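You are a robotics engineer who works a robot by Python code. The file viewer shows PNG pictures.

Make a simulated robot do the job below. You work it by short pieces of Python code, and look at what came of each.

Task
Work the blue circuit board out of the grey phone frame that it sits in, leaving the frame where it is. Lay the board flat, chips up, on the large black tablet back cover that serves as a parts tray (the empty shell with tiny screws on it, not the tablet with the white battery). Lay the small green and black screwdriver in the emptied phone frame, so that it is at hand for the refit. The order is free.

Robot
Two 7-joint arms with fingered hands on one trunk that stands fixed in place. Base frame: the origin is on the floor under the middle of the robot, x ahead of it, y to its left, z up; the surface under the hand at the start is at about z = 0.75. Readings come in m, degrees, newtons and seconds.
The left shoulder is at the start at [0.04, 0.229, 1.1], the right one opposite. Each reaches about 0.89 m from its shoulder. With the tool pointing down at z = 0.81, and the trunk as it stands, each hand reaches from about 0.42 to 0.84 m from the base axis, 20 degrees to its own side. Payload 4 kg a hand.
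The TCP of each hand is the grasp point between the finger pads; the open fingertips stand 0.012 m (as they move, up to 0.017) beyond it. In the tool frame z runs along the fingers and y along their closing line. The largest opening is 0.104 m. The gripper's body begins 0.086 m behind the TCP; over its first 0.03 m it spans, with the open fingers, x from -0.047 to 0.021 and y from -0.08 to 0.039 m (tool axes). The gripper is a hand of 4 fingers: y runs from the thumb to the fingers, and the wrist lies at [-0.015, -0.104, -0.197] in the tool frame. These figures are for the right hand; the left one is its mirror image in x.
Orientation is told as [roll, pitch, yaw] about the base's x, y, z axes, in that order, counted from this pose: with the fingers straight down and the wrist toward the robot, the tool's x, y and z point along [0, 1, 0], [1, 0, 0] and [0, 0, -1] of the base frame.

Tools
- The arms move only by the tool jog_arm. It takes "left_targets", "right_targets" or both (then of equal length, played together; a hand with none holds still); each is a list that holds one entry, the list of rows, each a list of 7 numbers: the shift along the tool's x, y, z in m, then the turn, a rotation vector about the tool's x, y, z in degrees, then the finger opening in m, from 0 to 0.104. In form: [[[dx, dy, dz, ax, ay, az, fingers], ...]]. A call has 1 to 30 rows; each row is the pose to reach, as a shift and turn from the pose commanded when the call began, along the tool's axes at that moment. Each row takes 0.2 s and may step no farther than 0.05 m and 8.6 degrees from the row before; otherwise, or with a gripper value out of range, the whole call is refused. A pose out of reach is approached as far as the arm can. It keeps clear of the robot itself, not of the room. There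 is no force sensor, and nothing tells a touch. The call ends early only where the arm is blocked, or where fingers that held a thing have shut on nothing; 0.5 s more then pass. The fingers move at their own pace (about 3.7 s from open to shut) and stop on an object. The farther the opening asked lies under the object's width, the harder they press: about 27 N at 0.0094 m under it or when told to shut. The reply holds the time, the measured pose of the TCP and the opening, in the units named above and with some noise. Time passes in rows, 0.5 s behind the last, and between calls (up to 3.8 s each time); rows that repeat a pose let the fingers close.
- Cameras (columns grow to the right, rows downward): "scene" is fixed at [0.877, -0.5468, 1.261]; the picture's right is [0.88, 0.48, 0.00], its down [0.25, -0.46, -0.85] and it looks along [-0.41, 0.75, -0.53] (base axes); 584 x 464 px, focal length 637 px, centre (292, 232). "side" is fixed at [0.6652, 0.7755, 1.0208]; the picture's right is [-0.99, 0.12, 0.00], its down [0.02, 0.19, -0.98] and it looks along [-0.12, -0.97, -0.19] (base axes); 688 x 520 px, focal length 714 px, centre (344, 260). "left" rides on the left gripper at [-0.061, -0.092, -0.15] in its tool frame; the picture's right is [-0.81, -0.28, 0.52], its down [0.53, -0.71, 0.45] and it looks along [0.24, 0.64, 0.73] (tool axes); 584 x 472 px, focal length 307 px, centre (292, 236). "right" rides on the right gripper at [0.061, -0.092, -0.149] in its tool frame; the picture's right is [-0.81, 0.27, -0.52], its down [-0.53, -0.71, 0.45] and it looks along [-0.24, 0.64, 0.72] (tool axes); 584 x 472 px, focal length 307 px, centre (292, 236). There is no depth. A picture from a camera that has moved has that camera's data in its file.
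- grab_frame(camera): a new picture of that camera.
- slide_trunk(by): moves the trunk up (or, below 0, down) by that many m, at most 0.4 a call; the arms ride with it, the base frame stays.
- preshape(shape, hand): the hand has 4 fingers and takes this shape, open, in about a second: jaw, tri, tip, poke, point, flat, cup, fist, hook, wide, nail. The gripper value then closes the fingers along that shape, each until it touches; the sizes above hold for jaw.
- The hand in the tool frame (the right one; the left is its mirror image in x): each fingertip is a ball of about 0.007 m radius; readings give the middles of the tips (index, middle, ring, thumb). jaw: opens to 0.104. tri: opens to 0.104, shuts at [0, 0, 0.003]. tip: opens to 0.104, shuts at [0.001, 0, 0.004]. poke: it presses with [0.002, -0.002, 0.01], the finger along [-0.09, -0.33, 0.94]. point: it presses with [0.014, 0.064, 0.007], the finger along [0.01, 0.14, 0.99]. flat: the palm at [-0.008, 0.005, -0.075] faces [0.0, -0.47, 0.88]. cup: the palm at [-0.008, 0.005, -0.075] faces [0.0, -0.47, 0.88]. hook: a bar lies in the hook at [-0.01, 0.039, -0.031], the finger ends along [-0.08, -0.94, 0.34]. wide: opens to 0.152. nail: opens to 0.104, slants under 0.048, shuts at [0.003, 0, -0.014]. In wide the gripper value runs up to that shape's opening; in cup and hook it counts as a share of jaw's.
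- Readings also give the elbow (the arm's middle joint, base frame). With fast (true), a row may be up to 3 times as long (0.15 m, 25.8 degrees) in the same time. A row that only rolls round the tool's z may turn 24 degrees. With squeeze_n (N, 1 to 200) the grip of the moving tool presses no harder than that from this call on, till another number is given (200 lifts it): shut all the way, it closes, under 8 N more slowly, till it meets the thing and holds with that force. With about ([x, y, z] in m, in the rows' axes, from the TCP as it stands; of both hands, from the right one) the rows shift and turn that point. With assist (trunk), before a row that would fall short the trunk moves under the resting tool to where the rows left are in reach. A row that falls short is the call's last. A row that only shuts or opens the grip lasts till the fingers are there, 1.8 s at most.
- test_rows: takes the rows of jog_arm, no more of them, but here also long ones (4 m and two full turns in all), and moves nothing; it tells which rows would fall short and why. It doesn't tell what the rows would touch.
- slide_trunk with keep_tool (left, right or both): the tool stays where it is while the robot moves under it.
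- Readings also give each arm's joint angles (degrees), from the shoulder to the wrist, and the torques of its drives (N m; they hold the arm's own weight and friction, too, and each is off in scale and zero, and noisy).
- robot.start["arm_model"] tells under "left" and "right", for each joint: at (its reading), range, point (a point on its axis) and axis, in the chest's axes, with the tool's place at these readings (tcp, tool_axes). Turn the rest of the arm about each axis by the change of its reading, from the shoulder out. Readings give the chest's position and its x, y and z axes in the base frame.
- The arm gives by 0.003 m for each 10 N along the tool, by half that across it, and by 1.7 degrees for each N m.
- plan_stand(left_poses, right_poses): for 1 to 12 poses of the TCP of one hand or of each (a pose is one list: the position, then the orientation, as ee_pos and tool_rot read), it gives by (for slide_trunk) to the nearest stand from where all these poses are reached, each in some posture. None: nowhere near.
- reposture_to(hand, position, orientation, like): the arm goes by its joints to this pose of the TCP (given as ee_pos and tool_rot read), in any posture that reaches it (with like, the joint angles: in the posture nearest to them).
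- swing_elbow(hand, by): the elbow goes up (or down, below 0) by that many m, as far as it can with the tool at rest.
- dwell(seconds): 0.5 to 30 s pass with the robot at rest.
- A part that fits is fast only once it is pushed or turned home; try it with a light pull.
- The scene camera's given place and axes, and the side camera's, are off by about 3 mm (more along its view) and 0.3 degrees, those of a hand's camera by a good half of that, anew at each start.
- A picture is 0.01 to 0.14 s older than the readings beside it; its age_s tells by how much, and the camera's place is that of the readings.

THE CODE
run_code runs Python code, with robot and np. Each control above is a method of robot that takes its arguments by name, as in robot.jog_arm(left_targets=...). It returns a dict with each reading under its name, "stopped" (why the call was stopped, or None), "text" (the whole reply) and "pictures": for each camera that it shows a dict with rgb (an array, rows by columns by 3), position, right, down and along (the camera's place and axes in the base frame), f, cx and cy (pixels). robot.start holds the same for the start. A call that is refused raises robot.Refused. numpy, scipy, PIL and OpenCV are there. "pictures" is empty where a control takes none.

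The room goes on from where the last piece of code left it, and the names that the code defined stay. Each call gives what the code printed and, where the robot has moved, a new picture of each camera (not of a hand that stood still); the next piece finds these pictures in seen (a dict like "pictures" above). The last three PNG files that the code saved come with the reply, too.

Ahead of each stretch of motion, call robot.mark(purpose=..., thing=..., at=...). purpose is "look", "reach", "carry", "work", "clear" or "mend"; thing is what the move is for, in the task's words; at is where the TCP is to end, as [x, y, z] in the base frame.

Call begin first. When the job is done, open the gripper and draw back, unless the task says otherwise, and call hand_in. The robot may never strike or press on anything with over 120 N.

Request:
begin()

```text
The code runs in /workdir/runs/start0.
clock: 0.0
left_ee_pos: [0.5833, 0.2882, 0.937]
left_tool_rot: [0.2, 0.0, 0.1]
left_finger_gap: 0.1036
left_shape: jaw
left_fingertips: [[-0.0058, 0.0586, 0.0027], [0.0113, 0.0592, 0.0038], [0.0278, 0.0594, -0.0005], [-0.0007, -0.0593, 0.002]]
left_joint angles: [45.2, 32.9, -14.6, 109.4, 35.0, -105.5, 23.1]
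left_joint torques: [17.81, 4.7, 5.05, 4.41, -0.33, 0.66, -0.15]
left_elbow: [0.2683, 0.4063, 0.9146]
right_ee_pos: [0.4978, -0.2163, 1.0028]
right_tool_rot: [-0.1, 0.0, 0.0]
right_finger_gap: 0.1038
right_shape: jaw
right_fingertips: [[0.0064, 0.0585, 0.0025], [-0.0103, 0.0595, 0.0046], [-0.0284, 0.0587, -0.0001], [-0.0003, -0.0592, 0.0014]]
right_joint angles: [65.0, 46.1, -38.1, 126.3, 56.6, -109.8, 54.9]
right_joint torques: [14.49, 1.48, 6.76, -0.31, -0.54, 0.22, -0.05]
right_elbow: [0.2786, -0.4652, 1.0155]
trunk travel left (down, up): [-0.306, 0.201]
chest position: [0.015, 0.0006, 1.1004]
chest axes: [[0.9999, -0.0002, -0.0136], [0.0002, 1.0, 0.0], [0.0136, 0.0, 0.9999]]
at 0 s; pictures: scene, right, left, side
```

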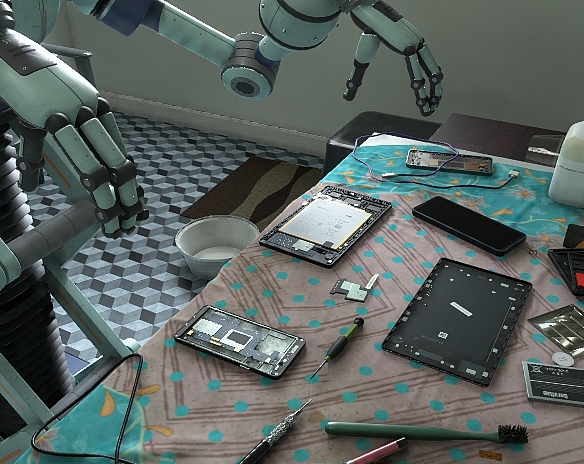

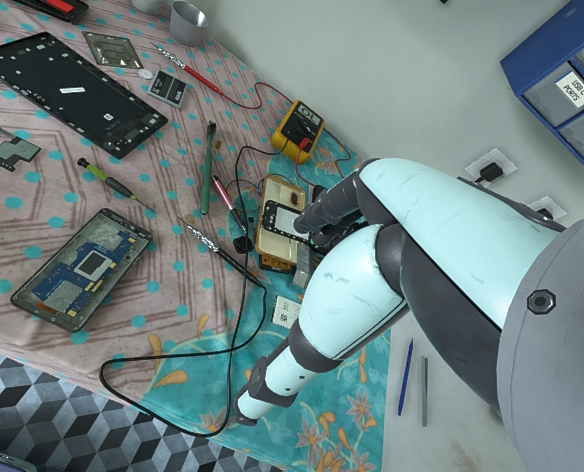

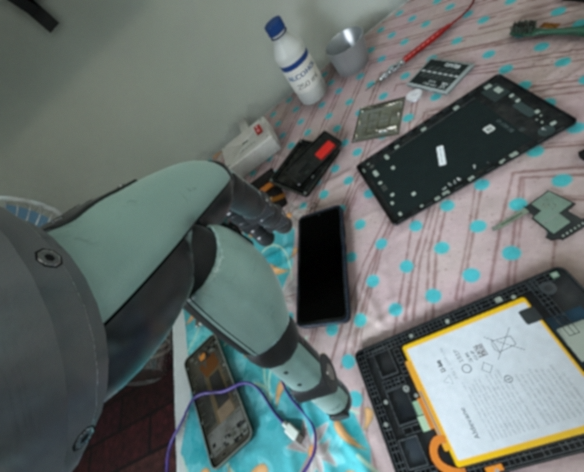

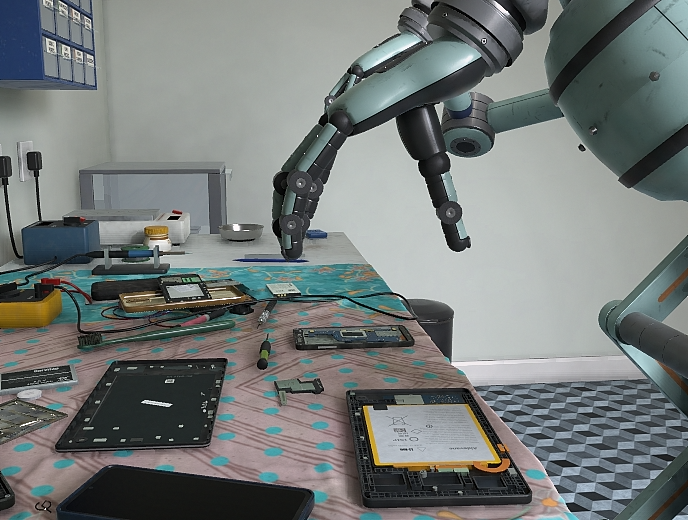

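```python
from PIL import Image
import cv2
S=robot.start
print(S.keys())
for k,p in S['pictures'].items():
    print(k,{a:(b if a!='rgb' else b.shape) for a,b in p.items()})
def crop(p,box,s,name):
    im=Image.fromarray(p['rgb']).crop(box); im=im.resize((im.width*s,im.height*s),Image.BICUBIC); im.save(name)
P=S['pictures']
crop(P['scene'],(160,280,380,400),5,'a.png')
crop(P['right'],(0,140,180,350),5,'b.png')
crop(P['side'],(240,300,430,400),6,'c.png')
print(S['arm_model'])
```

```text
dict_keys(['stopped', 'text', 'clock', 'left_ee_pos', 'left_tool_rot', 'left_finger_gap', 'left_shape', 'left_fingertips', 'left_joint angles', 'left_joint torques', 'left_elbow', 'right_ee_pos', 'right_tool_rot', 'right_finger_gap', 'right_shape', 'right_fingertips', 'right_joint angles', 'right_joint torques', 'right_elbow', 'trunk travel left (down, up)', 'chest position', 'chest axes', 'pictures', 'arm_model'])
scene {'position': array([ 0.877 , -0.5468,  1.261 ]), 'right': array([0.8789, 0.4771, 0.    ]), 'down': array([ 0.2514, -0.4631, -0.8499]), 'along': array([-0.4055,  0.747 , -0.5269]), 'f': 637.4, 'cx': 292.0, 'cy': 232.0, 'age_s': 0.125, 'rgb': (464, 584, 3)}
right {'position': array([ 0.4041, -0.1546,  1.1524]), 'right': array([ 0.2744, -0.8097,  0.5187]), 'down': array([-0.714, -0.533, -0.454]), 'along': array([ 0.6441, -0.2458, -0.7244]), 'f': 306.7, 'cx': 292.0, 'cy': 236.0, 'age_s': 0.13, 'rgb': (472, 584, 3)}
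left {'position': array([0.4916, 0.2278, 1.0861]), 'right': array([-0.2742, -0.8098, -0.5187]), 'down': array([-0.7144,  0.5326, -0.4538]), 'along': array([ 0.6437,  0.2461, -0.7246]), 'f': 306.7, 'cx': 292.0, 'cy': 236.0, 'age_s': 0.109, 'rgb': (472, 584, 3)}
side {'position': array([0.6652, 0.7755, 1.0208]), 'right': array([-0.9923,  0.124 ,  0.    ]), 'down': array([ 0.024 ,  0.192 , -0.9811]), 'along': array([-0.1217, -0.9735, -0.1935]), 'f': 714.3, 'cx': 344.0, 'cy': 260.0, 'age_s': 0.113, 'rgb': (520, 688, 3)}
{'left': {'at': [45.16, 32.94, -14.61, 109.38, 35.01, -105.45, 23.12], 'range': [[-66.0, 170.0], [-23.0, 147.0], [-147.0, 147.0], [2.0, 144.0], [-164.0, 164.0], [-115.0, 115.0], [-172.0, 172.0]], 'point': [[0.025, 0.1579, 0.0007], [0.025, 0.2289, 0.0007], [0.0874, 0.2851, -0.0596], [0.2563, 0.4098, -0.1821], [0.3346, 0.3849, -0.1161], [0.4478, 0.3033, 0.0468], [0.4821, 0.3034, 0.0038]], 'axis': [[0.0, -1.0, 0.0], [0.6955, 0.0, 0.7186], [-0.6031, -0.5437, 0.5837], [0.2027, -0.8121, -0.5471], [-0.5276, 0.3801, -0.7597], [-0.3073, -0.9191, -0.2464], [-0.6227, -0.0015, 0.7824]], 'slides': [False, False, False, False, False, False, False], 'tcp': [0.5574, 0.2887, -0.1476], 'tool_axes': [[0.0001, 1.0, 0.0021], [0.9997, -0.0002, 0.0265], [0.0265, 0.0021, -0.9996]]}, 'right': {'at': [65.01, 46.13, -38.06, 126.34, 56.62, -109.8, 54.91], 'range': [[-66.0, 170.0], [-23.0, 147.0], [-147.0, 147.0], [2.0, 144.0], [-164.0, 164.0], [-115.0, 115.0], [-172.0, 172.0]], 'point': [[0.025, -0.1579, 0.0007], [0.025, -0.2289, 0.0007], [0.0904, -0.3034, -0.0287], [0.2649, -0.4643, -0.0809], [0.315, -0.3964, -0.0177], [0.3605, -0.2309, 0.111], [0.3948, -0.231, 0.068]], 'axis': [[0.0, -1.0, 0.0], [-0.4101, 0.0, -0.912], [0.632, -0.721, -0.2842], [-0.2648, -0.5456, 0.7951], [0.2122, 0.7714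, 0.6], [0.6398, -0.5737, 0.5113], [0.6231, -0.0022, -0.7821]], 'slides': [False, False, False, False, False, False, False], 'tcp': [0.4702, -0.2164, -0.0834], 'tool_axes': [[0.0003, 1.0, -0.0026], [0.9996, -0.0002, 0.027], [0.027, -0.0026, -0.9996]]}}
at 0 s; pictures: a.png, b.png, c.png
```

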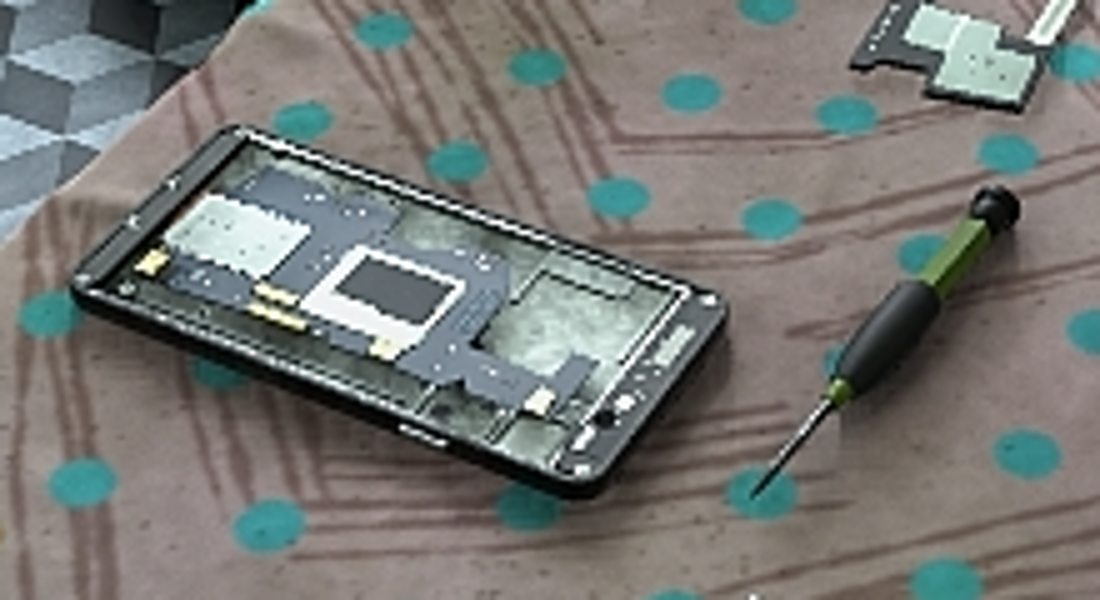

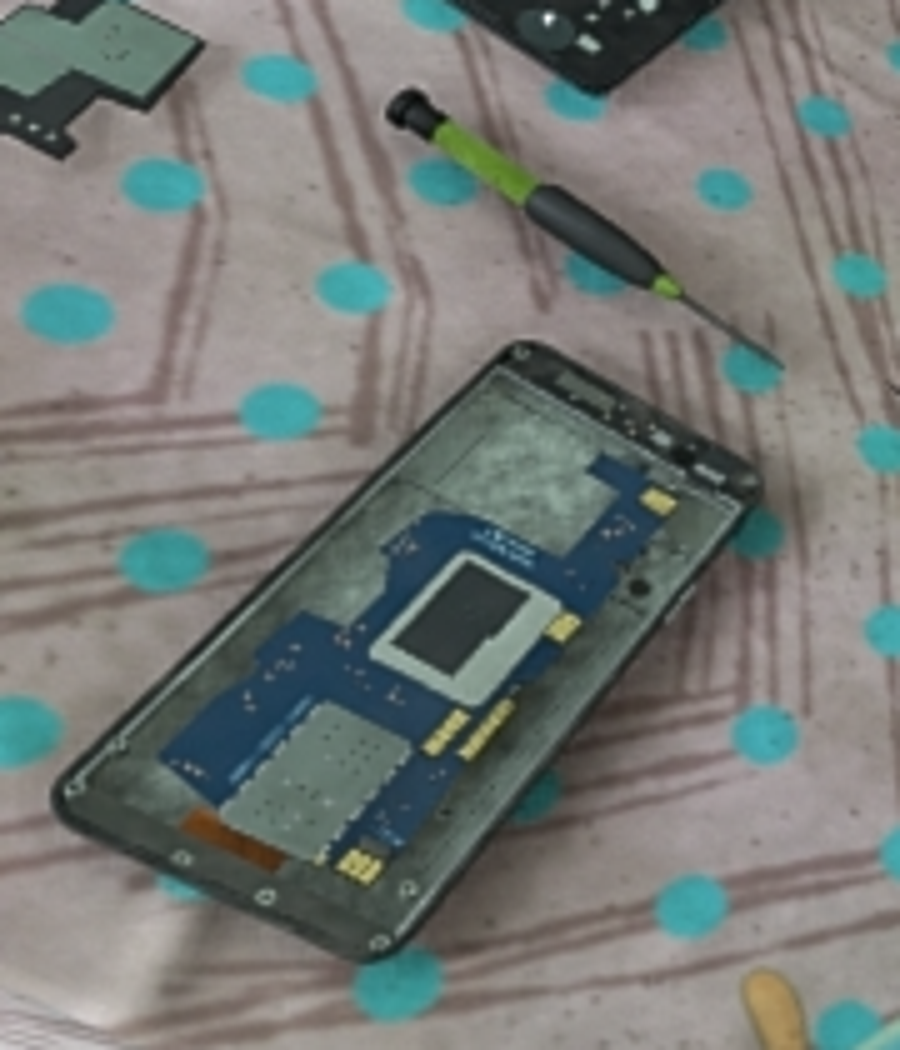

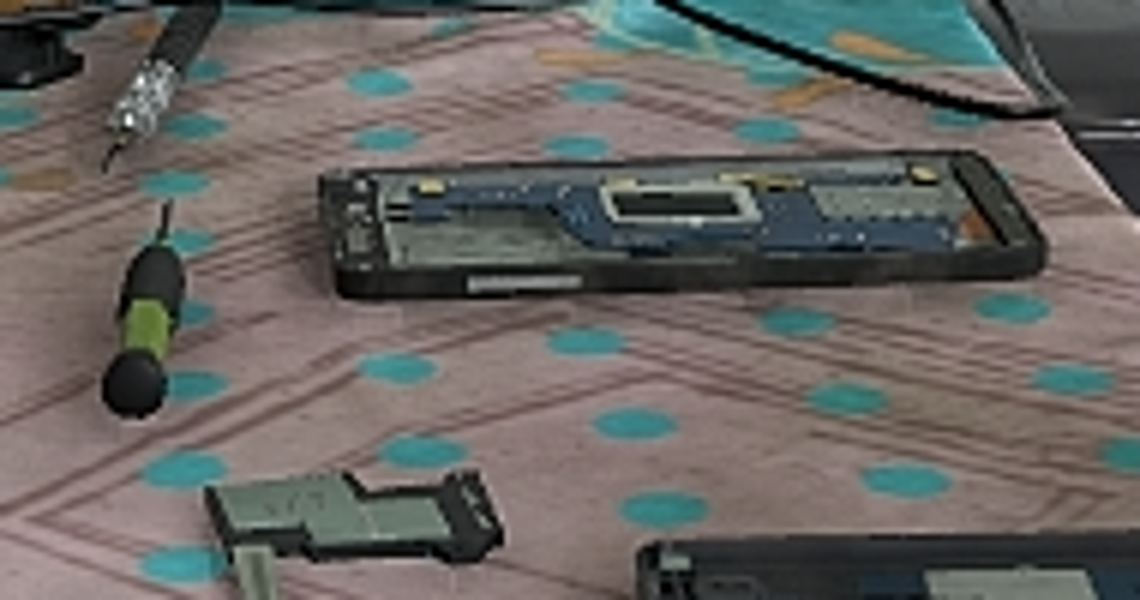

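```python
def ray(p,u,v):
    d=p['along']+p['right']*(u-p['cx'])/p['f']+p['down']*(v-p['cy'])/p['f']
    return np.array(p['position']),d/np.linalg.norm(d)
def proj(p,X):
    d=np.array(X)-p['position']; z=d@p['along']
    return np.stack([p['cx']+p['f']*(d@p['right'])/z,p['cy']+p['f']*(d@p['down'])/z],-1)
def onz(p,u,v,z):
    o,d=ray(p,u,v); return o+d*(z-o[2])/d[2]
def tri(obs):
    A=np.zeros((3,3));b=np.zeros(3)
    for p,u,v in obs:
        o,d=ray(p,u,v);M=np.eye(3)-np.outer(d,d);A+=M;b+=M@o
    X=np.linalg.solve(A,b)
    return X,[np.round(proj(p,X)-[u,v],1) for p,u,v in obs]
np.set_printoptions(precision=4,suppress=True)
A=lambda x,y:(P['scene'],160+x/5-.5,280+y/5-.5)
B=lambda x,y:(P['right'],x/5-.5,140+y/5-.5)
C=lambda x,y:(P['side'],240+x/6-.5,300+y/6-.5)
for n,o in dict(tip=[A(752,497),B(783,367),C(168,203)],cap=[A(995,207),B(410,110),C(133,383)],
  gold1=[A(540,402),B(658,501),C(431,186)],gold2=[A(151,262),B(360,865),C(922,174)],gold3=[A(384,347),B(563,628),C(622,184)],
  dot1=[A(762,493),B(752,368),C(174,183)],dot2=[A(772,218),B(353,288),C(397,368)],dot3=[A(618,197),B(279,410),C(586,341)],dot4=[A(458,161),B(165,560),C(797,321)],
  c1=[A(709,299),B(520,352),C(358,266)],
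  s1=[A(358,246),B(370,654),C(762,222)],s2=[A(470,280),B(467,549),C(612,224)]).items():
    print(n,*tri(o))
def ortho(p,x0,x1,y0,y1,z,res=0.0002):
    # picture: up = +x, right = -y
    ys=np.arange(y1,y0,-res); xs=np.arange(x1,x0,-res)
    Y,X=np.meshgrid(ys,xs); uv=proj(p,np.stack([X,Y,np.full_like(X,z)],-1)).astype(np.float32)
    im=cv2.remap(p['rgb'],uv[...,0],uv[...,1],cv2.INTER_CUBIC)
    return im
def grid(im,x0,x1,y0,y1,res=0.0002,step=0.01):
    im=im.copy(); ov=im.copy()
    for x in np.arange(np.ceil(x0/step)*step,x1,step):
        r=int(round((x1-x)/res)); cv2.line(ov,(0,r),(im.shape[1],r),(255,255,0),1)
    for y in np.arange(np.ceil(y0/step)*step,y1,step):
        c=int(round((y1-y)/res)); cv2.line(ov,(c,0),(c,im.shape[0]),(255,255,0),1)
    im=cv2.addWeighted(im,.75,ov,.25,0)
    for x in np.arange(np.ceil(x0/step)*step,x1,step):
        r=int(round((x1-x)/res)); cv2.putText(im,'%.2f'%x,(0,r+4),0,.4,(255,255,0),1)
    for y in np.arange(np.ceil(y0/step)*step,y1,step):
        c=int(round((y1-y)/res)); cv2.putText(im,'%.2f'%y,(c-18,10),0,.4,(255,255,0),1)
    return im
```

```text
tip [ 0.6524 -0.0898  0.7569] [array([ 0.9, -0.6]), array([0.9, 0.1]), array([1. , 0.4])]
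cap [0.6607 0.0239 0.758 ] [array([0.7, 0.1]), array([ 0.6, -0.3]), array([1.4, 0.1])]
gold1 [ 0.5976 -0.088   0.7591] [array([ 0.9, -0.7]), array([1.1, 0.1]), array([0.9, 0.4])]
gold2 [ 0.4919 -0.0899  0.7579] [array([ 1.6, -0.3]), array([1.6, 0.5]), array([ 1.4, -0.1])]
gold3 [ 0.557  -0.0896  0.7583] [array([1., 0.]), array([0.6, 0.2]), array([ 0.9, -0.1])]
dot1 [ 0.6505 -0.0858  0.7582] [array([-0.9, -3.5]), array([ 3.9, -1.3]), array([1.5, 3.6])]
dot2 [0.611  0.0018 0.7512] [array([ 0.8, -0. ]), array([ 0.7, -0.1]), array([1.2, 0. ])]
dot3 [ 0.5738 -0.0087  0.7514] [array([ 1. , -0.4]), array([1.1, 0.3]), array([1.2, 0.1])]
dot4 [ 0.5314 -0.0161  0.7514] [array([ 0.9, -0.2]), array([1. , 0.2]), array([ 1.1, -0.1])]
c1 [ 0.6152 -0.0388  0.7584] [array([ 1.1, -0.1]), array([ 1.1, -0.1]), array([1.6, 0.2])]
s1 [ 0.5314 -0.0617  0.7575] [array([ 0.9, -0.1]), array([0.8, 0.2]), array([ 0.9, -0.1])]
s2 [ 0.5626 -0.0613  0.7587] [array([0.8, 0.4]), array([ 0.2, -0. ]), array([ 0.9, -0.3])]
at 0 s; pictures: none, as the robot has not moved
```

```python
def avg(cam,n=8):
    ps=[robot.grab_frame(camera=cam)['pictures'][cam] for _ in range(n)]
    p=dict(ps[-1]); p['rgb']=np.mean([q['rgb'].astype(float) for q in ps],0).round().astype(np.uint8)
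    for k in ('position','right','down','along'): p[k]=np.mean([q[k] for q in ps],0)
    return p
P0={c:avg(c) for c in ('scene','side','right','left')}
bx=(0.46,0.68,-0.125,0.035)
for c,n in (('right','a.png'),('scene','b.png')):
    Image.fromarray(grid(ortho(P0[c],*bx,0.757),*bx)).save(n)
bx=(0.62,0.92,-0.06,0.28)
Image.fromarray(np.hstack([grid(ortho(P0[c],*bx,0.754,res=.0005),*bx,res=.0005,step=.02) for c in ('scene','left')])).save('c.png')
print(robot.grab_frame(camera='scene')['text'])
```

```text
taken
at 0 s; pictures: a.png, b.png, c.png
```

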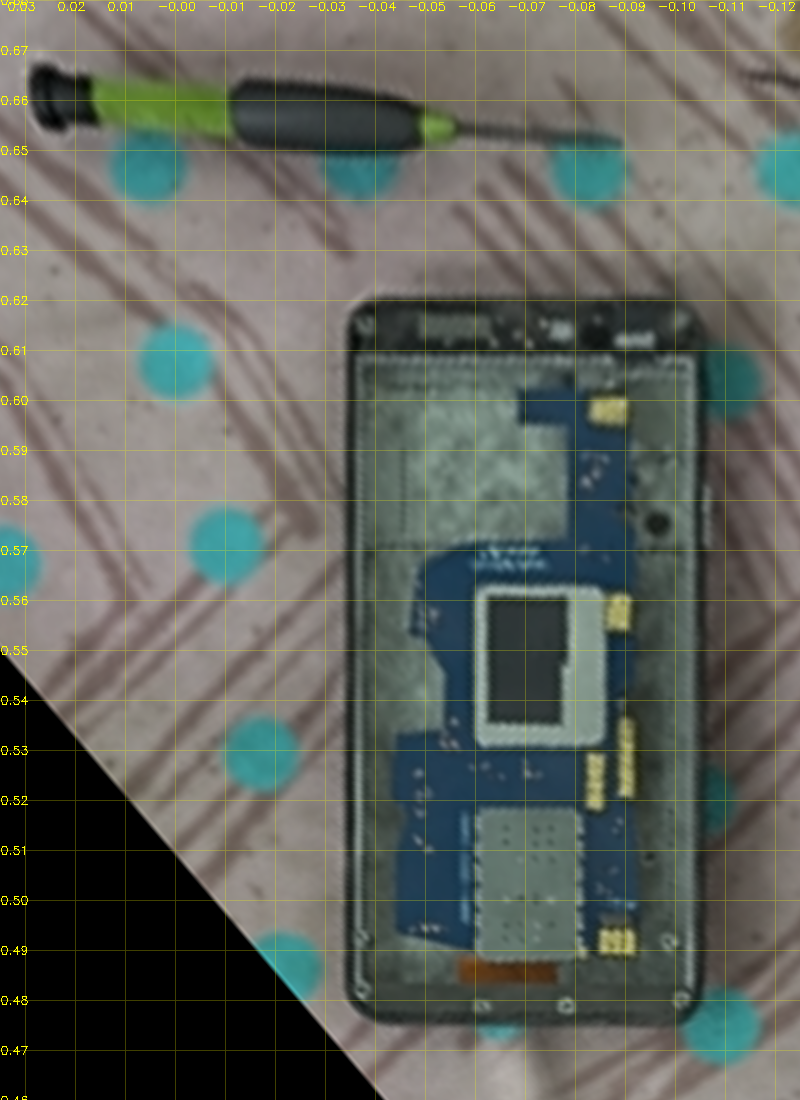

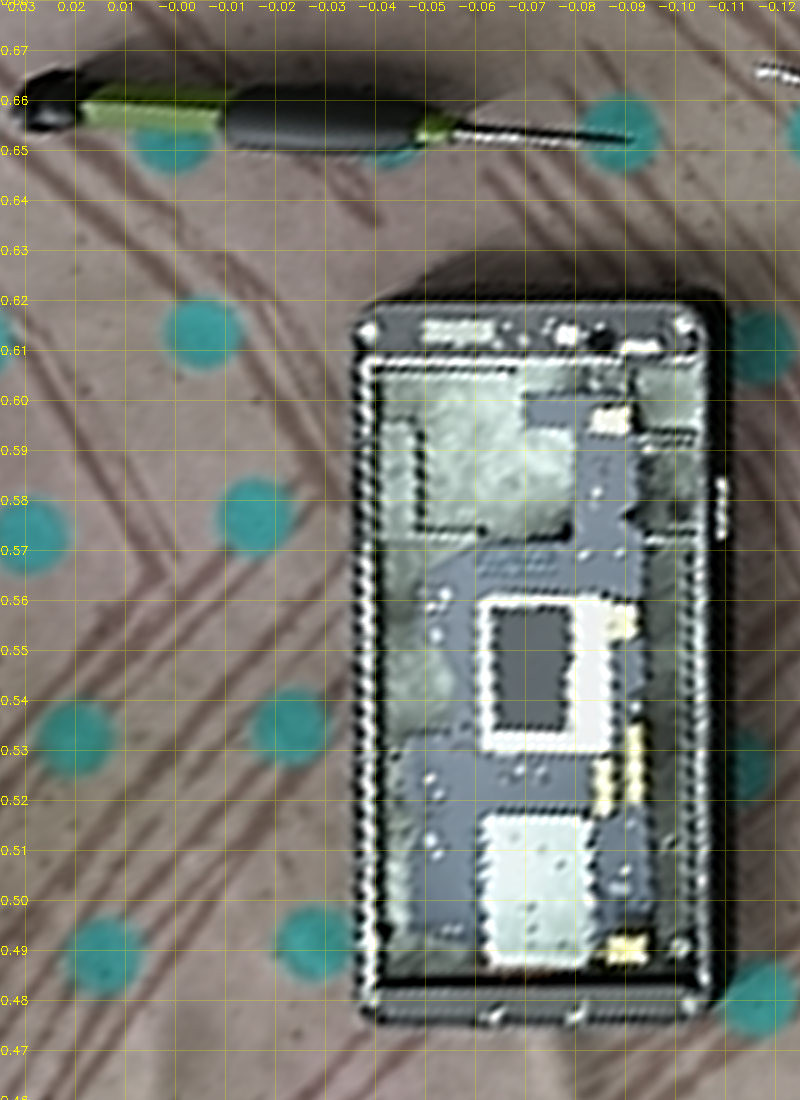

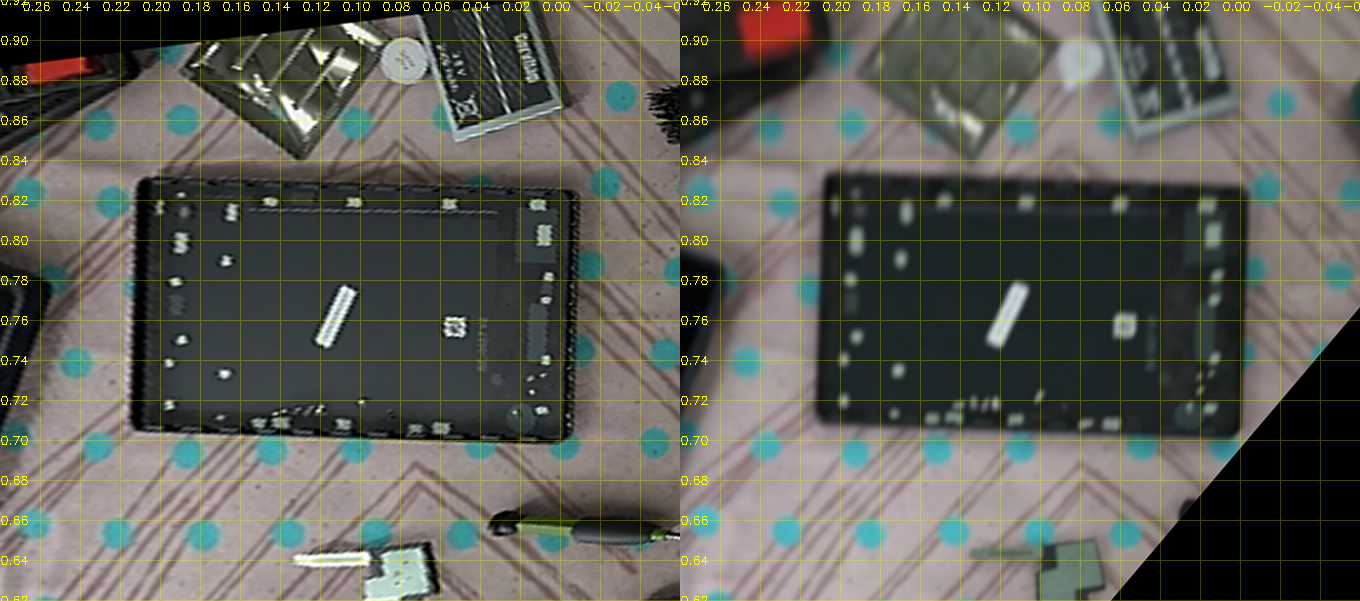

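```python
from scipy.spatial.transform import Rotation as Ro, Slerp
R0=np.array([[0,1,0],[1,0,0],[0,0,-1.]]).T
def Rm(rpy): return Ro.from_euler('xyz',rpy,degrees=True).as_matrix()@R0
cmd={h:[np.array(S[h+'_ee_pos'],float),Rm([0,0,0])] for h in ('left','right')}
def mkrows(h,poses):
    p0,Rc=cmd[h]; rows=[]
    for p,rpy,g in poses:
        rows.append([float(a) for a in [*(Rc.T@(np.array(p)-p0)),*Ro.from_matrix(Rc.T@Rm(rpy)).as_rotvec(degrees=True),g]])
    return rows
def test(h,poses):
    r=robot.test_rows(**{h+'_targets':[mkrows(h,poses)]}); print(r['text']); return r
test('left',[([0.54,-0.073,0.81],[0,0,-90],.048),([0.54,-0.073,0.755],[0,0,-90],.048),([0.54,-0.073,0.82],[0,0,-90],.048),([0.765,0.1,0.81],[0,0,0],.048),([0.765,0.1,0.755],[0,0,0],.048)])
test('right',[([0.657,-0.025,0.81],[0,0,-4],.048),([0.657,-0.025,0.75],[0,0,-4],.048),([0.657,-0.025,0.82],[0,0,-4],.048),([0.54,-0.07,0.81],[0,0,80],.048),([0.54,-0.07,0.755],[0,0,80],.048)])
print(robot.plan_stand(left_poses=[[0.54,-0.073,0.755,0,0,-90],[0.765,0.1,0.755,0,0,0],[0.765,0.1,0.82,0,0,0]],right_poses=[[0.657,-0.025,0.75,0,0,-4],[0.54,-0.07,0.755,0,0,80]])['text'])
crop(P0['side'],(280,315,425,360),9,'c.png')
crop(P0['scene'],(168,298,312,386),9,'a.png')
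crop(P0['side'],(260,150,490,275),6,'b.png')
```

```text
every row is in reach
left fingertips at the last pose, as now bent (base frame): [[0.821, 0.095, 0.752], [0.822, 0.112, 0.751], [0.823, 0.129, 0.755], [0.704, 0.101, 0.753]]
every row is in reach
right fingertips at the last pose, as now bent (base frame): [[0.543, -0.013, 0.752], [0.56, -0.015, 0.751], [0.576, -0.018, 0.755], [0.528, -0.129, 0.754]]
by: None
at 0 s; pictures: scene, side, c.png, a.png, b.png
```

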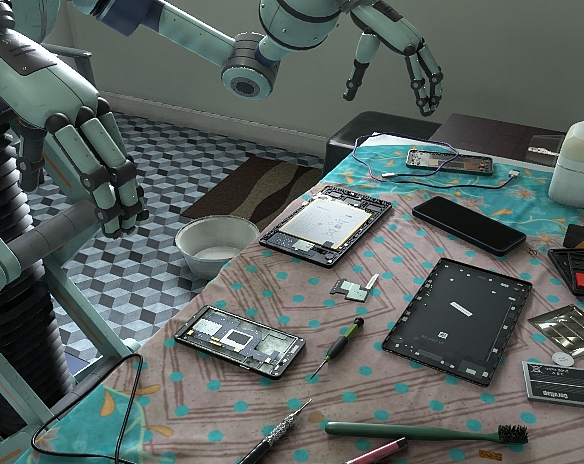

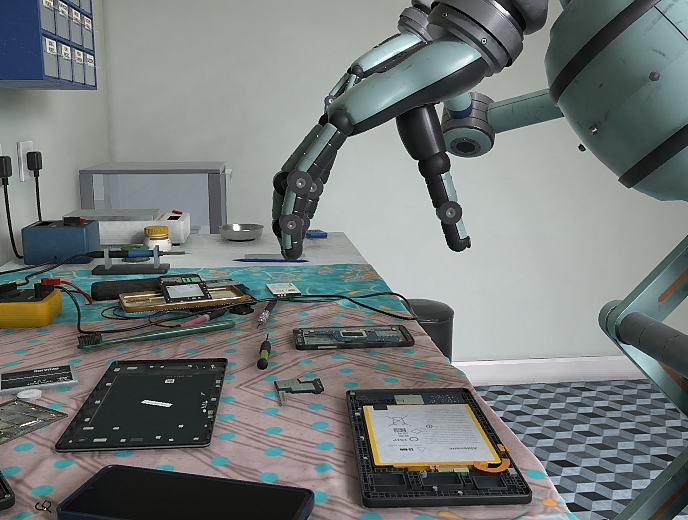

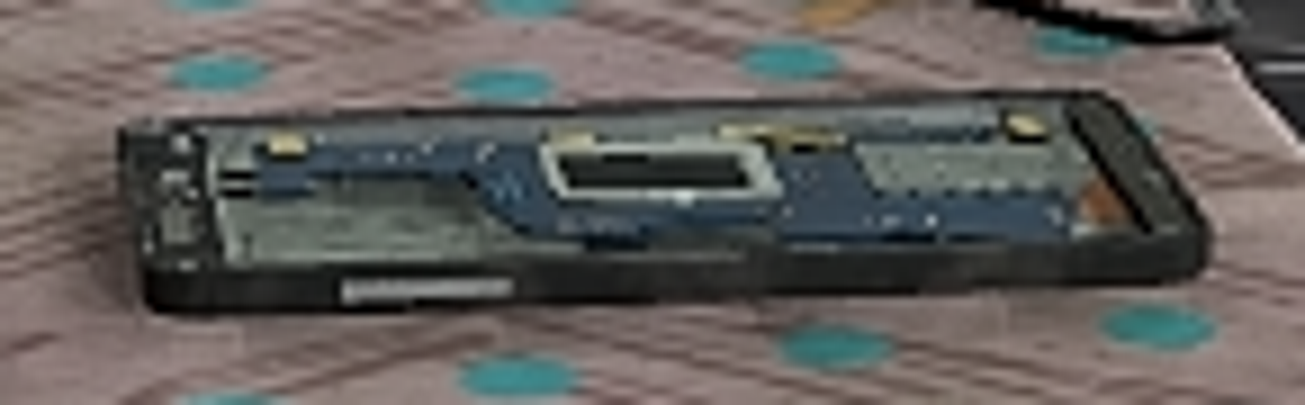

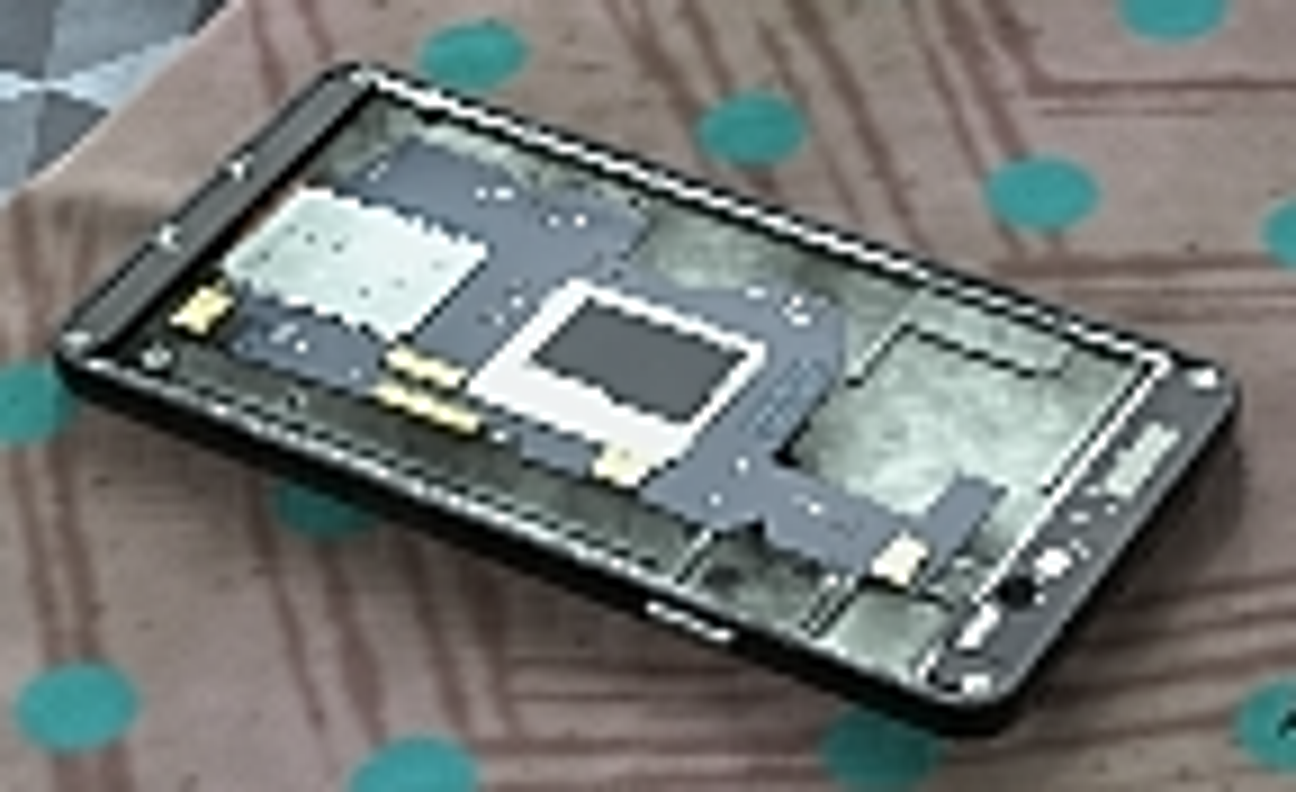

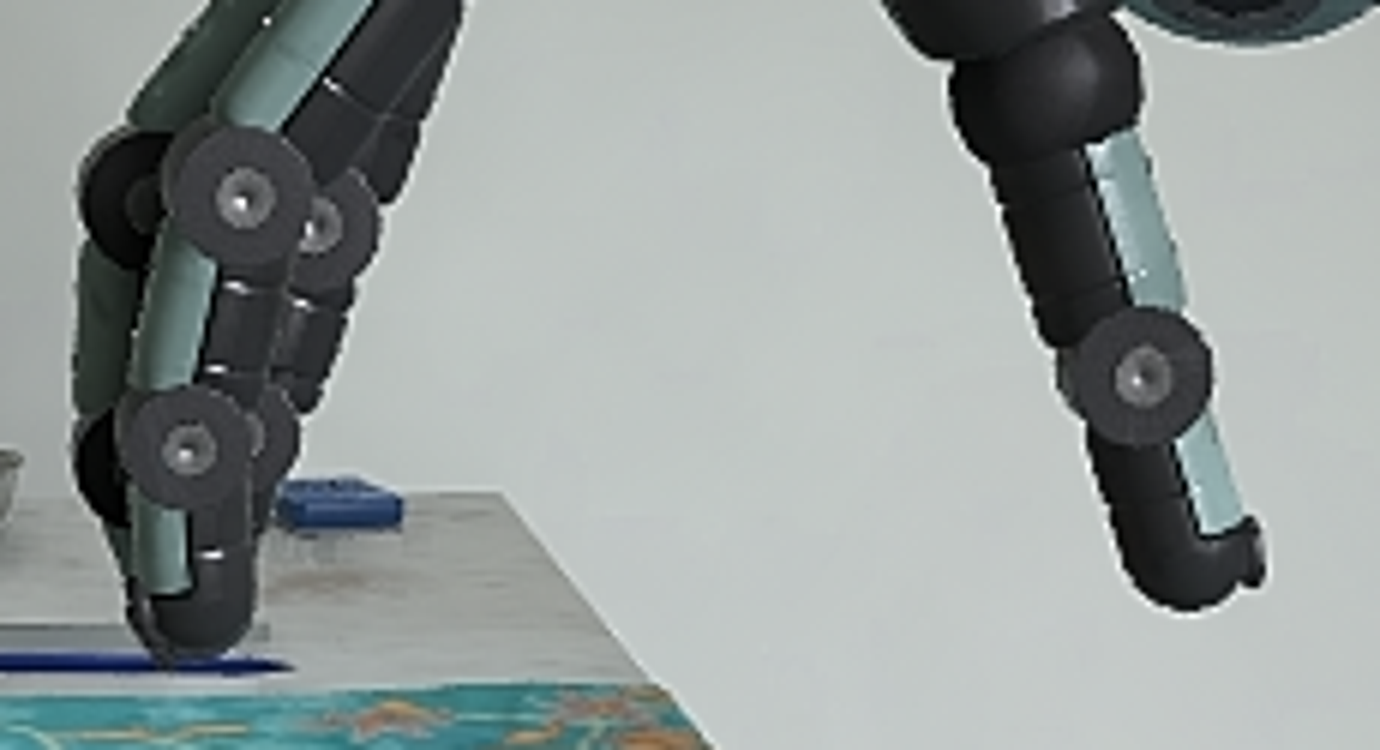

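```python
from scipy import ndimage as ndi
from scipy.optimize import least_squares
def dots(p,z=0.751,bx=(0.44,0.92,-0.22,0.32),res=0.0005):
    im=ortho(p,*bx,z,res=res).astype(float)
    s=(im[...,1]+im[...,2]-2*im[...,0])/(im.sum(-1)+1)
    m=(s>0.22)&(im.sum(-1)>120)
    lab,n=ndi.label(m); out=[]
    for i,sl in enumerate(ndi.find_objects(lab)):
        r,c=np.nonzero(lab[sl]==i+1); a=len(r)*res*res
        if not 1.3e-4<a<2.3e-4: continue
        ev=np.linalg.eigvalsh(np.cov(r,c))
        if ev[1]/ev[0]>1.22 or len(r)/(4*np.pi*np.sqrt(ev.prod()))<0.985: continue
        X=np.array([bx[1]-(r.mean()+sl[0].start)*res,bx[3]-(c.mean()+sl[1].start)*res,z])
        if (X-p['position'])@p['along']<0.02: continue
        out.append((X,proj(p,X)))
    return out
def adj(p,d):
    q=dict(p); R=Ro.from_rotvec(d[3:]).as_matrix(); q['position']=p['position']+d[:3]
    for k in ('right','down','along'): q[k]=R@p[k]
    return q
cams=list(P0); D={c:dots(P0[c]) for c in cams}; print({c:len(D[c]) for c in cams})
pts=[];obs=[]
for ci,c in enumerate(cams):
    for X,uv in D[c]:
        j=[k for k,q in enumerate(pts) if np.linalg.norm(q-X)<0.016]
        if not j: pts.append(X); j=[len(pts)-1]
        obs.append((ci,j[0],uv))
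def res_(v):
    r=[];Q=[adj(P0[c],v[6*i:6*i+6]) for i,c in enumerate(cams)]
    for ci,j,uv in obs: r+=list((proj(Q[ci],[v[25+2*j],v[26+2*j],v[24]])-uv)/0.2)
    for i,c in enumerate(cams):
        k=1 if c in('scene','side') else .6
        r+=list(v[6*i:6*i+3]/(.002*k))+list(v[6*i+3:6*i+6]/(np.radians(.2)*k))
    return np.array(r)
v0=np.r_[np.zeros(24),.751,np.array(pts)[:,:2].ravel()]
sol=least_squares(res_,v0,loss='soft_l1',x_scale=1e-3); v=sol.x
print(v[:24].reshape(4,6),v[24],np.sqrt(np.mean(sol.fun**2)),len(pts),len(obs))
Q0={c:adj(P0[c],v[6*i:6*i+6]) for i,c in enumerate(cams)}; CAL={c:v[6*i:6*i+6] for i,c in enumerate(cams)}
ZT=v[24]; DOT=np.c_[v[25:].reshape(-1,2),np.full(len(pts),ZT)]
def sweep(b,cs=('scene','right'),Q=Q0):
    zs=np.arange(.748,.765,.00025);sc=[]
    for z in zs:
        a=[ndi.gaussian_filter(np.log(ortho(Q[c],*b,z,res=.0003).astype(float).mean(-1)+10),1.5) for c in cs]
        a=[x-ndi.gaussian_filter(x,10) for x in a]
        sc.append(np.corrcoef(a[0].ravel(),a[1].ravel())[0,1])
    return round(zs[np.argmax(sc)],4),round(max(sc),2)
for n,b in dict(chip=(.528,.566,-.088,-.058),shield=(.49,.52,-.084,-.058),pcb=(.505,.53,-.058,-.047),pcb2=(.521,.529,-.078,-.06),arm=(.578,.592,-.089,-.081),floor=(.578,.602,-.066,-.048),top=(.61,.619,-.1,-.04),bot=(.476,.482,-.09,-.05),cloth=(.52,.58,-.03,0)).items(): print(n,sweep(b))
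```

```text
{'scene': 45, 'side': 25, 'right': 35, 'left': 25}
[[-0.0005  0.0023 -0.0009 -0.0031  0.0012 -0.0052]
 [ 0.001   0.002  -0.0007  0.0011  0.0038  0.0005]
 [ 0.0013 -0.0008 -0.0002  0.0003  0.0001  0.0011]
 [-0.0021 -0.0004  0.001  -0.0023 -0.0008 -0.0017]] 0.7493871682456923 0.499610178654694 59 130
chip (np.float64(0.7572), np.float64(0.88))
shield (np.float64(0.7565), np.float64(0.66))
pcb (np.float64(0.7517), np.float64(0.41))
pcb2 (np.float64(0.7542), np.float64(0.31))
arm (np.float64(0.759), np.float64(0.23))
floor (np.float64(0.753), np.float64(0.66))
top (np.float64(0.7565), np.float64(0.82))
bot (np.float64(0.7562), np.float64(0.63))
cloth (np.float64(0.7517), np.float64(0.74))
at 0 s; pictures: none, as the robot has not moved
```

```python
last={}
def show(r,h):
    print('t',r['clock'],'stopped',r['stopped'])
    for k in ('ee_pos','tool_rot','finger_gap','fingertips','joint angles','joint torques'): print(' ',k,np.array(r[h+'_'+k]).tolist())
def go(h,poses,quiet=False,**kw):
    r=robot.jog_arm(**{h+'_targets':[mkrows(h,poses)]},**kw)
    cmd[h]=[np.array(poses[-1][0],float),Rm(poses[-1][1])]
    last[h]=r
    if r['stopped']: print(r['text'])
    elif not quiet: show(r,h)
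    return r
def ease(n):
    t=np.arange(1,n+1)/n; return 0.5-0.5*np.cos(np.pi*t)
def bez(cp,rpy0,rpy1,g0,g1,n):
    from math import comb
    cp=np.array(cp,float);k=len(cp)-1;out=[]
    for s in ease(n):
        p=sum(comb(k,i)*s**i*(1-s)**(k-i)*cp[i] for i in range(k+1))
        out.append((p,np.array(rpy0)*(1-s)+np.array(rpy1)*s,float(g0*(1-s)+g1*s)))
    return out
tgt=[0.541,-0.072,0.795]
ps=bez([cmd['left'][0],[0.56,0.08,0.92],[0.541,-0.072,0.88],tgt],[0,0,0],[0,0,-90],.046,.046,18)
test('left',ps)
robot.mark(purpose='reach',thing='blue circuit board',at=tgt)
r=robot.preshape(shape='nail',hand='left'); show(r,'left')
r=go('left',ps)
```

```text
every row is in reach
left fingertips at the last pose, as now bent (base frame): [[0.533, -0.129, 0.791], [0.55, -0.13, 0.79], [0.567, -0.131, 0.794], [0.539, -0.012, 0.793]]
t 0.9 stopped None
  ee_pos [0.5828, 0.2883, 0.9366]
  tool_rot [0.3, 0.1, 0.1]
  finger_gap 0.0983
  fingertips [[0.001, 0.0579, 0.0013], [0.0092, -0.0035, -0.0435], [0.0259, -0.0082, -0.0512], [-0.0007, -0.0593, 0.002]]
  joint angles [45.1, 33.0, -14.6, 109.5, 35.0, -105.6, 23.2]
  joint torques [17.38, 5.01, 5.18, 3.98, -0.17, 0.72, -0.18]
t 5.7 stopped None
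  ee_pos [0.5393, -0.0708, 0.795]
  tool_rot [-0.1, 0.3, -89.9]
  finger_gap 0.0463
  fingertips [[-0.0007, 0.0306, -0.0136], [0.0088, -0.0034, -0.0473], [0.0248, -0.0069, -0.0549], [-0.0011, -0.0313, -0.0151]]
  joint angles [53.0, 7.0, -48.4, 79.5, 66.5, -81.7, -38.3]
  joint torques [20.45, -2.09, 5.79, 6.48, 0.4, 0.53, -0.14]
at 6 s; pictures: scene, left, side
```

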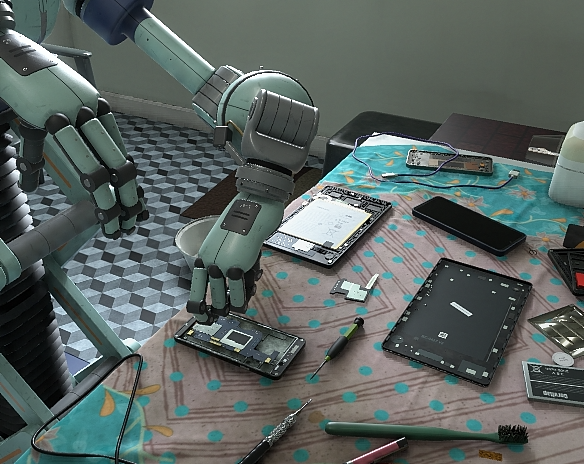

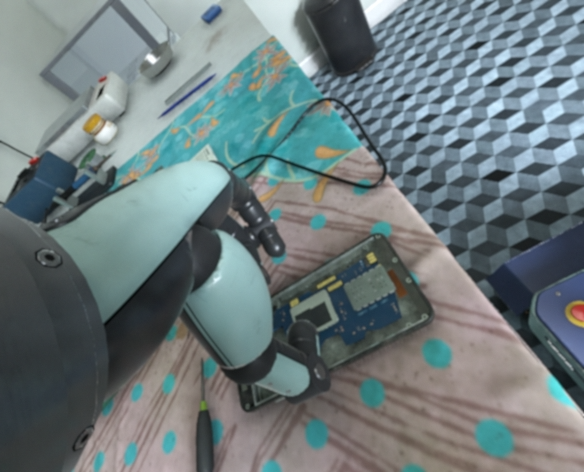

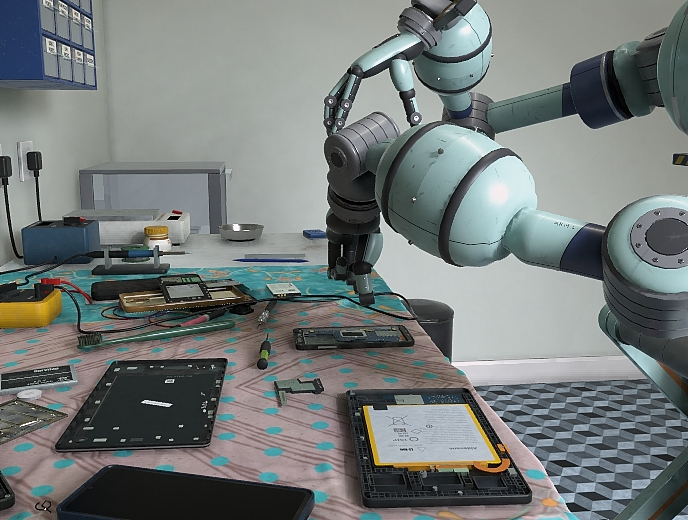

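```python
P1={c:avg(c) for c in ('scene','side','right','left')}
crop(P1['left'],(230,190,450,420),5,'a.png')
crop(P1['right'],(0,100,200,350),5,'b.png')
a=Image.fromarray(P1['side']['rgb']).crop((285,230,425,360)).resize((840,780),Image.BICUBIC)
b=Image.fromarray(P1['scene']['rgb']).crop((170,255,310,385)).resize((840,780),Image.BICUBIC)
Image.fromarray(np.hstack([a,b])).save('c.png')
print({k:v for k,v in P1['left'].items() if k!='rgb'})
print(last['left']['text'])
```

```text
{'position': array([0.4763, 0.0205, 0.945 ]), 'right': array([-0.8108,  0.2768, -0.5157]), 'down': array([ 0.5329,  0.7135, -0.4549]), 'along': array([ 0.242 , -0.6436, -0.726 ]), 'f': 306.7, 'cx': 292.0, 'cy': 236.0, 'age_s': 0.133}
clock: 5.7
left_ee_pos: [0.5393, -0.0708, 0.795]
left_tool_rot: [-0.1, 0.3, -89.9]
left_finger_gap: 0.0463
left_shape: nail
left_fingertips: [[-0.0007, 0.0306, -0.0136], [0.0088, -0.0034, -0.0473], [0.0248, -0.0069, -0.0549], [-0.0011, -0.0313, -0.0151]]
left_joint angles: [53.0, 7.0, -48.4, 79.5, 66.5, -81.7, -38.3]
left_joint torques: [20.45, -2.09, 5.79, 6.48, 0.4, 0.53, -0.14]
left_elbow: [0.3298, 0.2494, 0.9105]
right_ee_pos: [0.4979, -0.2164, 1.0025]
right_tool_rot: [-0.2, 0.1, 0.0]
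right_finger_gap: 0.1038
right_shape: jaw
right_fingertips: [[0.0064, 0.0585, 0.0025], [-0.0103, 0.0595, 0.0046], [-0.0284, 0.0587, -0.0001], [-0.0003, -0.0592, 0.0014]]
right_joint angles: [65.0, 46.1, -38.1, 126.3, 56.6, -109.8, 54.9]
right_joint torques: [14.55, 1.84, 6.82, -0.29, -0.56, 0.23, -0.05]
right_elbow: [0.2786, -0.4652, 1.0155]
left joints allow a turn about the tool's z of: [60.0, -140.0]
trunk travel left (down, up): [-0.306, 0.201]
chest position: [0.015, 0.0006, 1.1002]
chest axes: [[0.9999, -0.0001, -0.0136], [0.0001, 1.0, 0.0], [0.0136, 0.0, 0.9999]]
at 6 s; pictures: a.png, b.png, c.png
```

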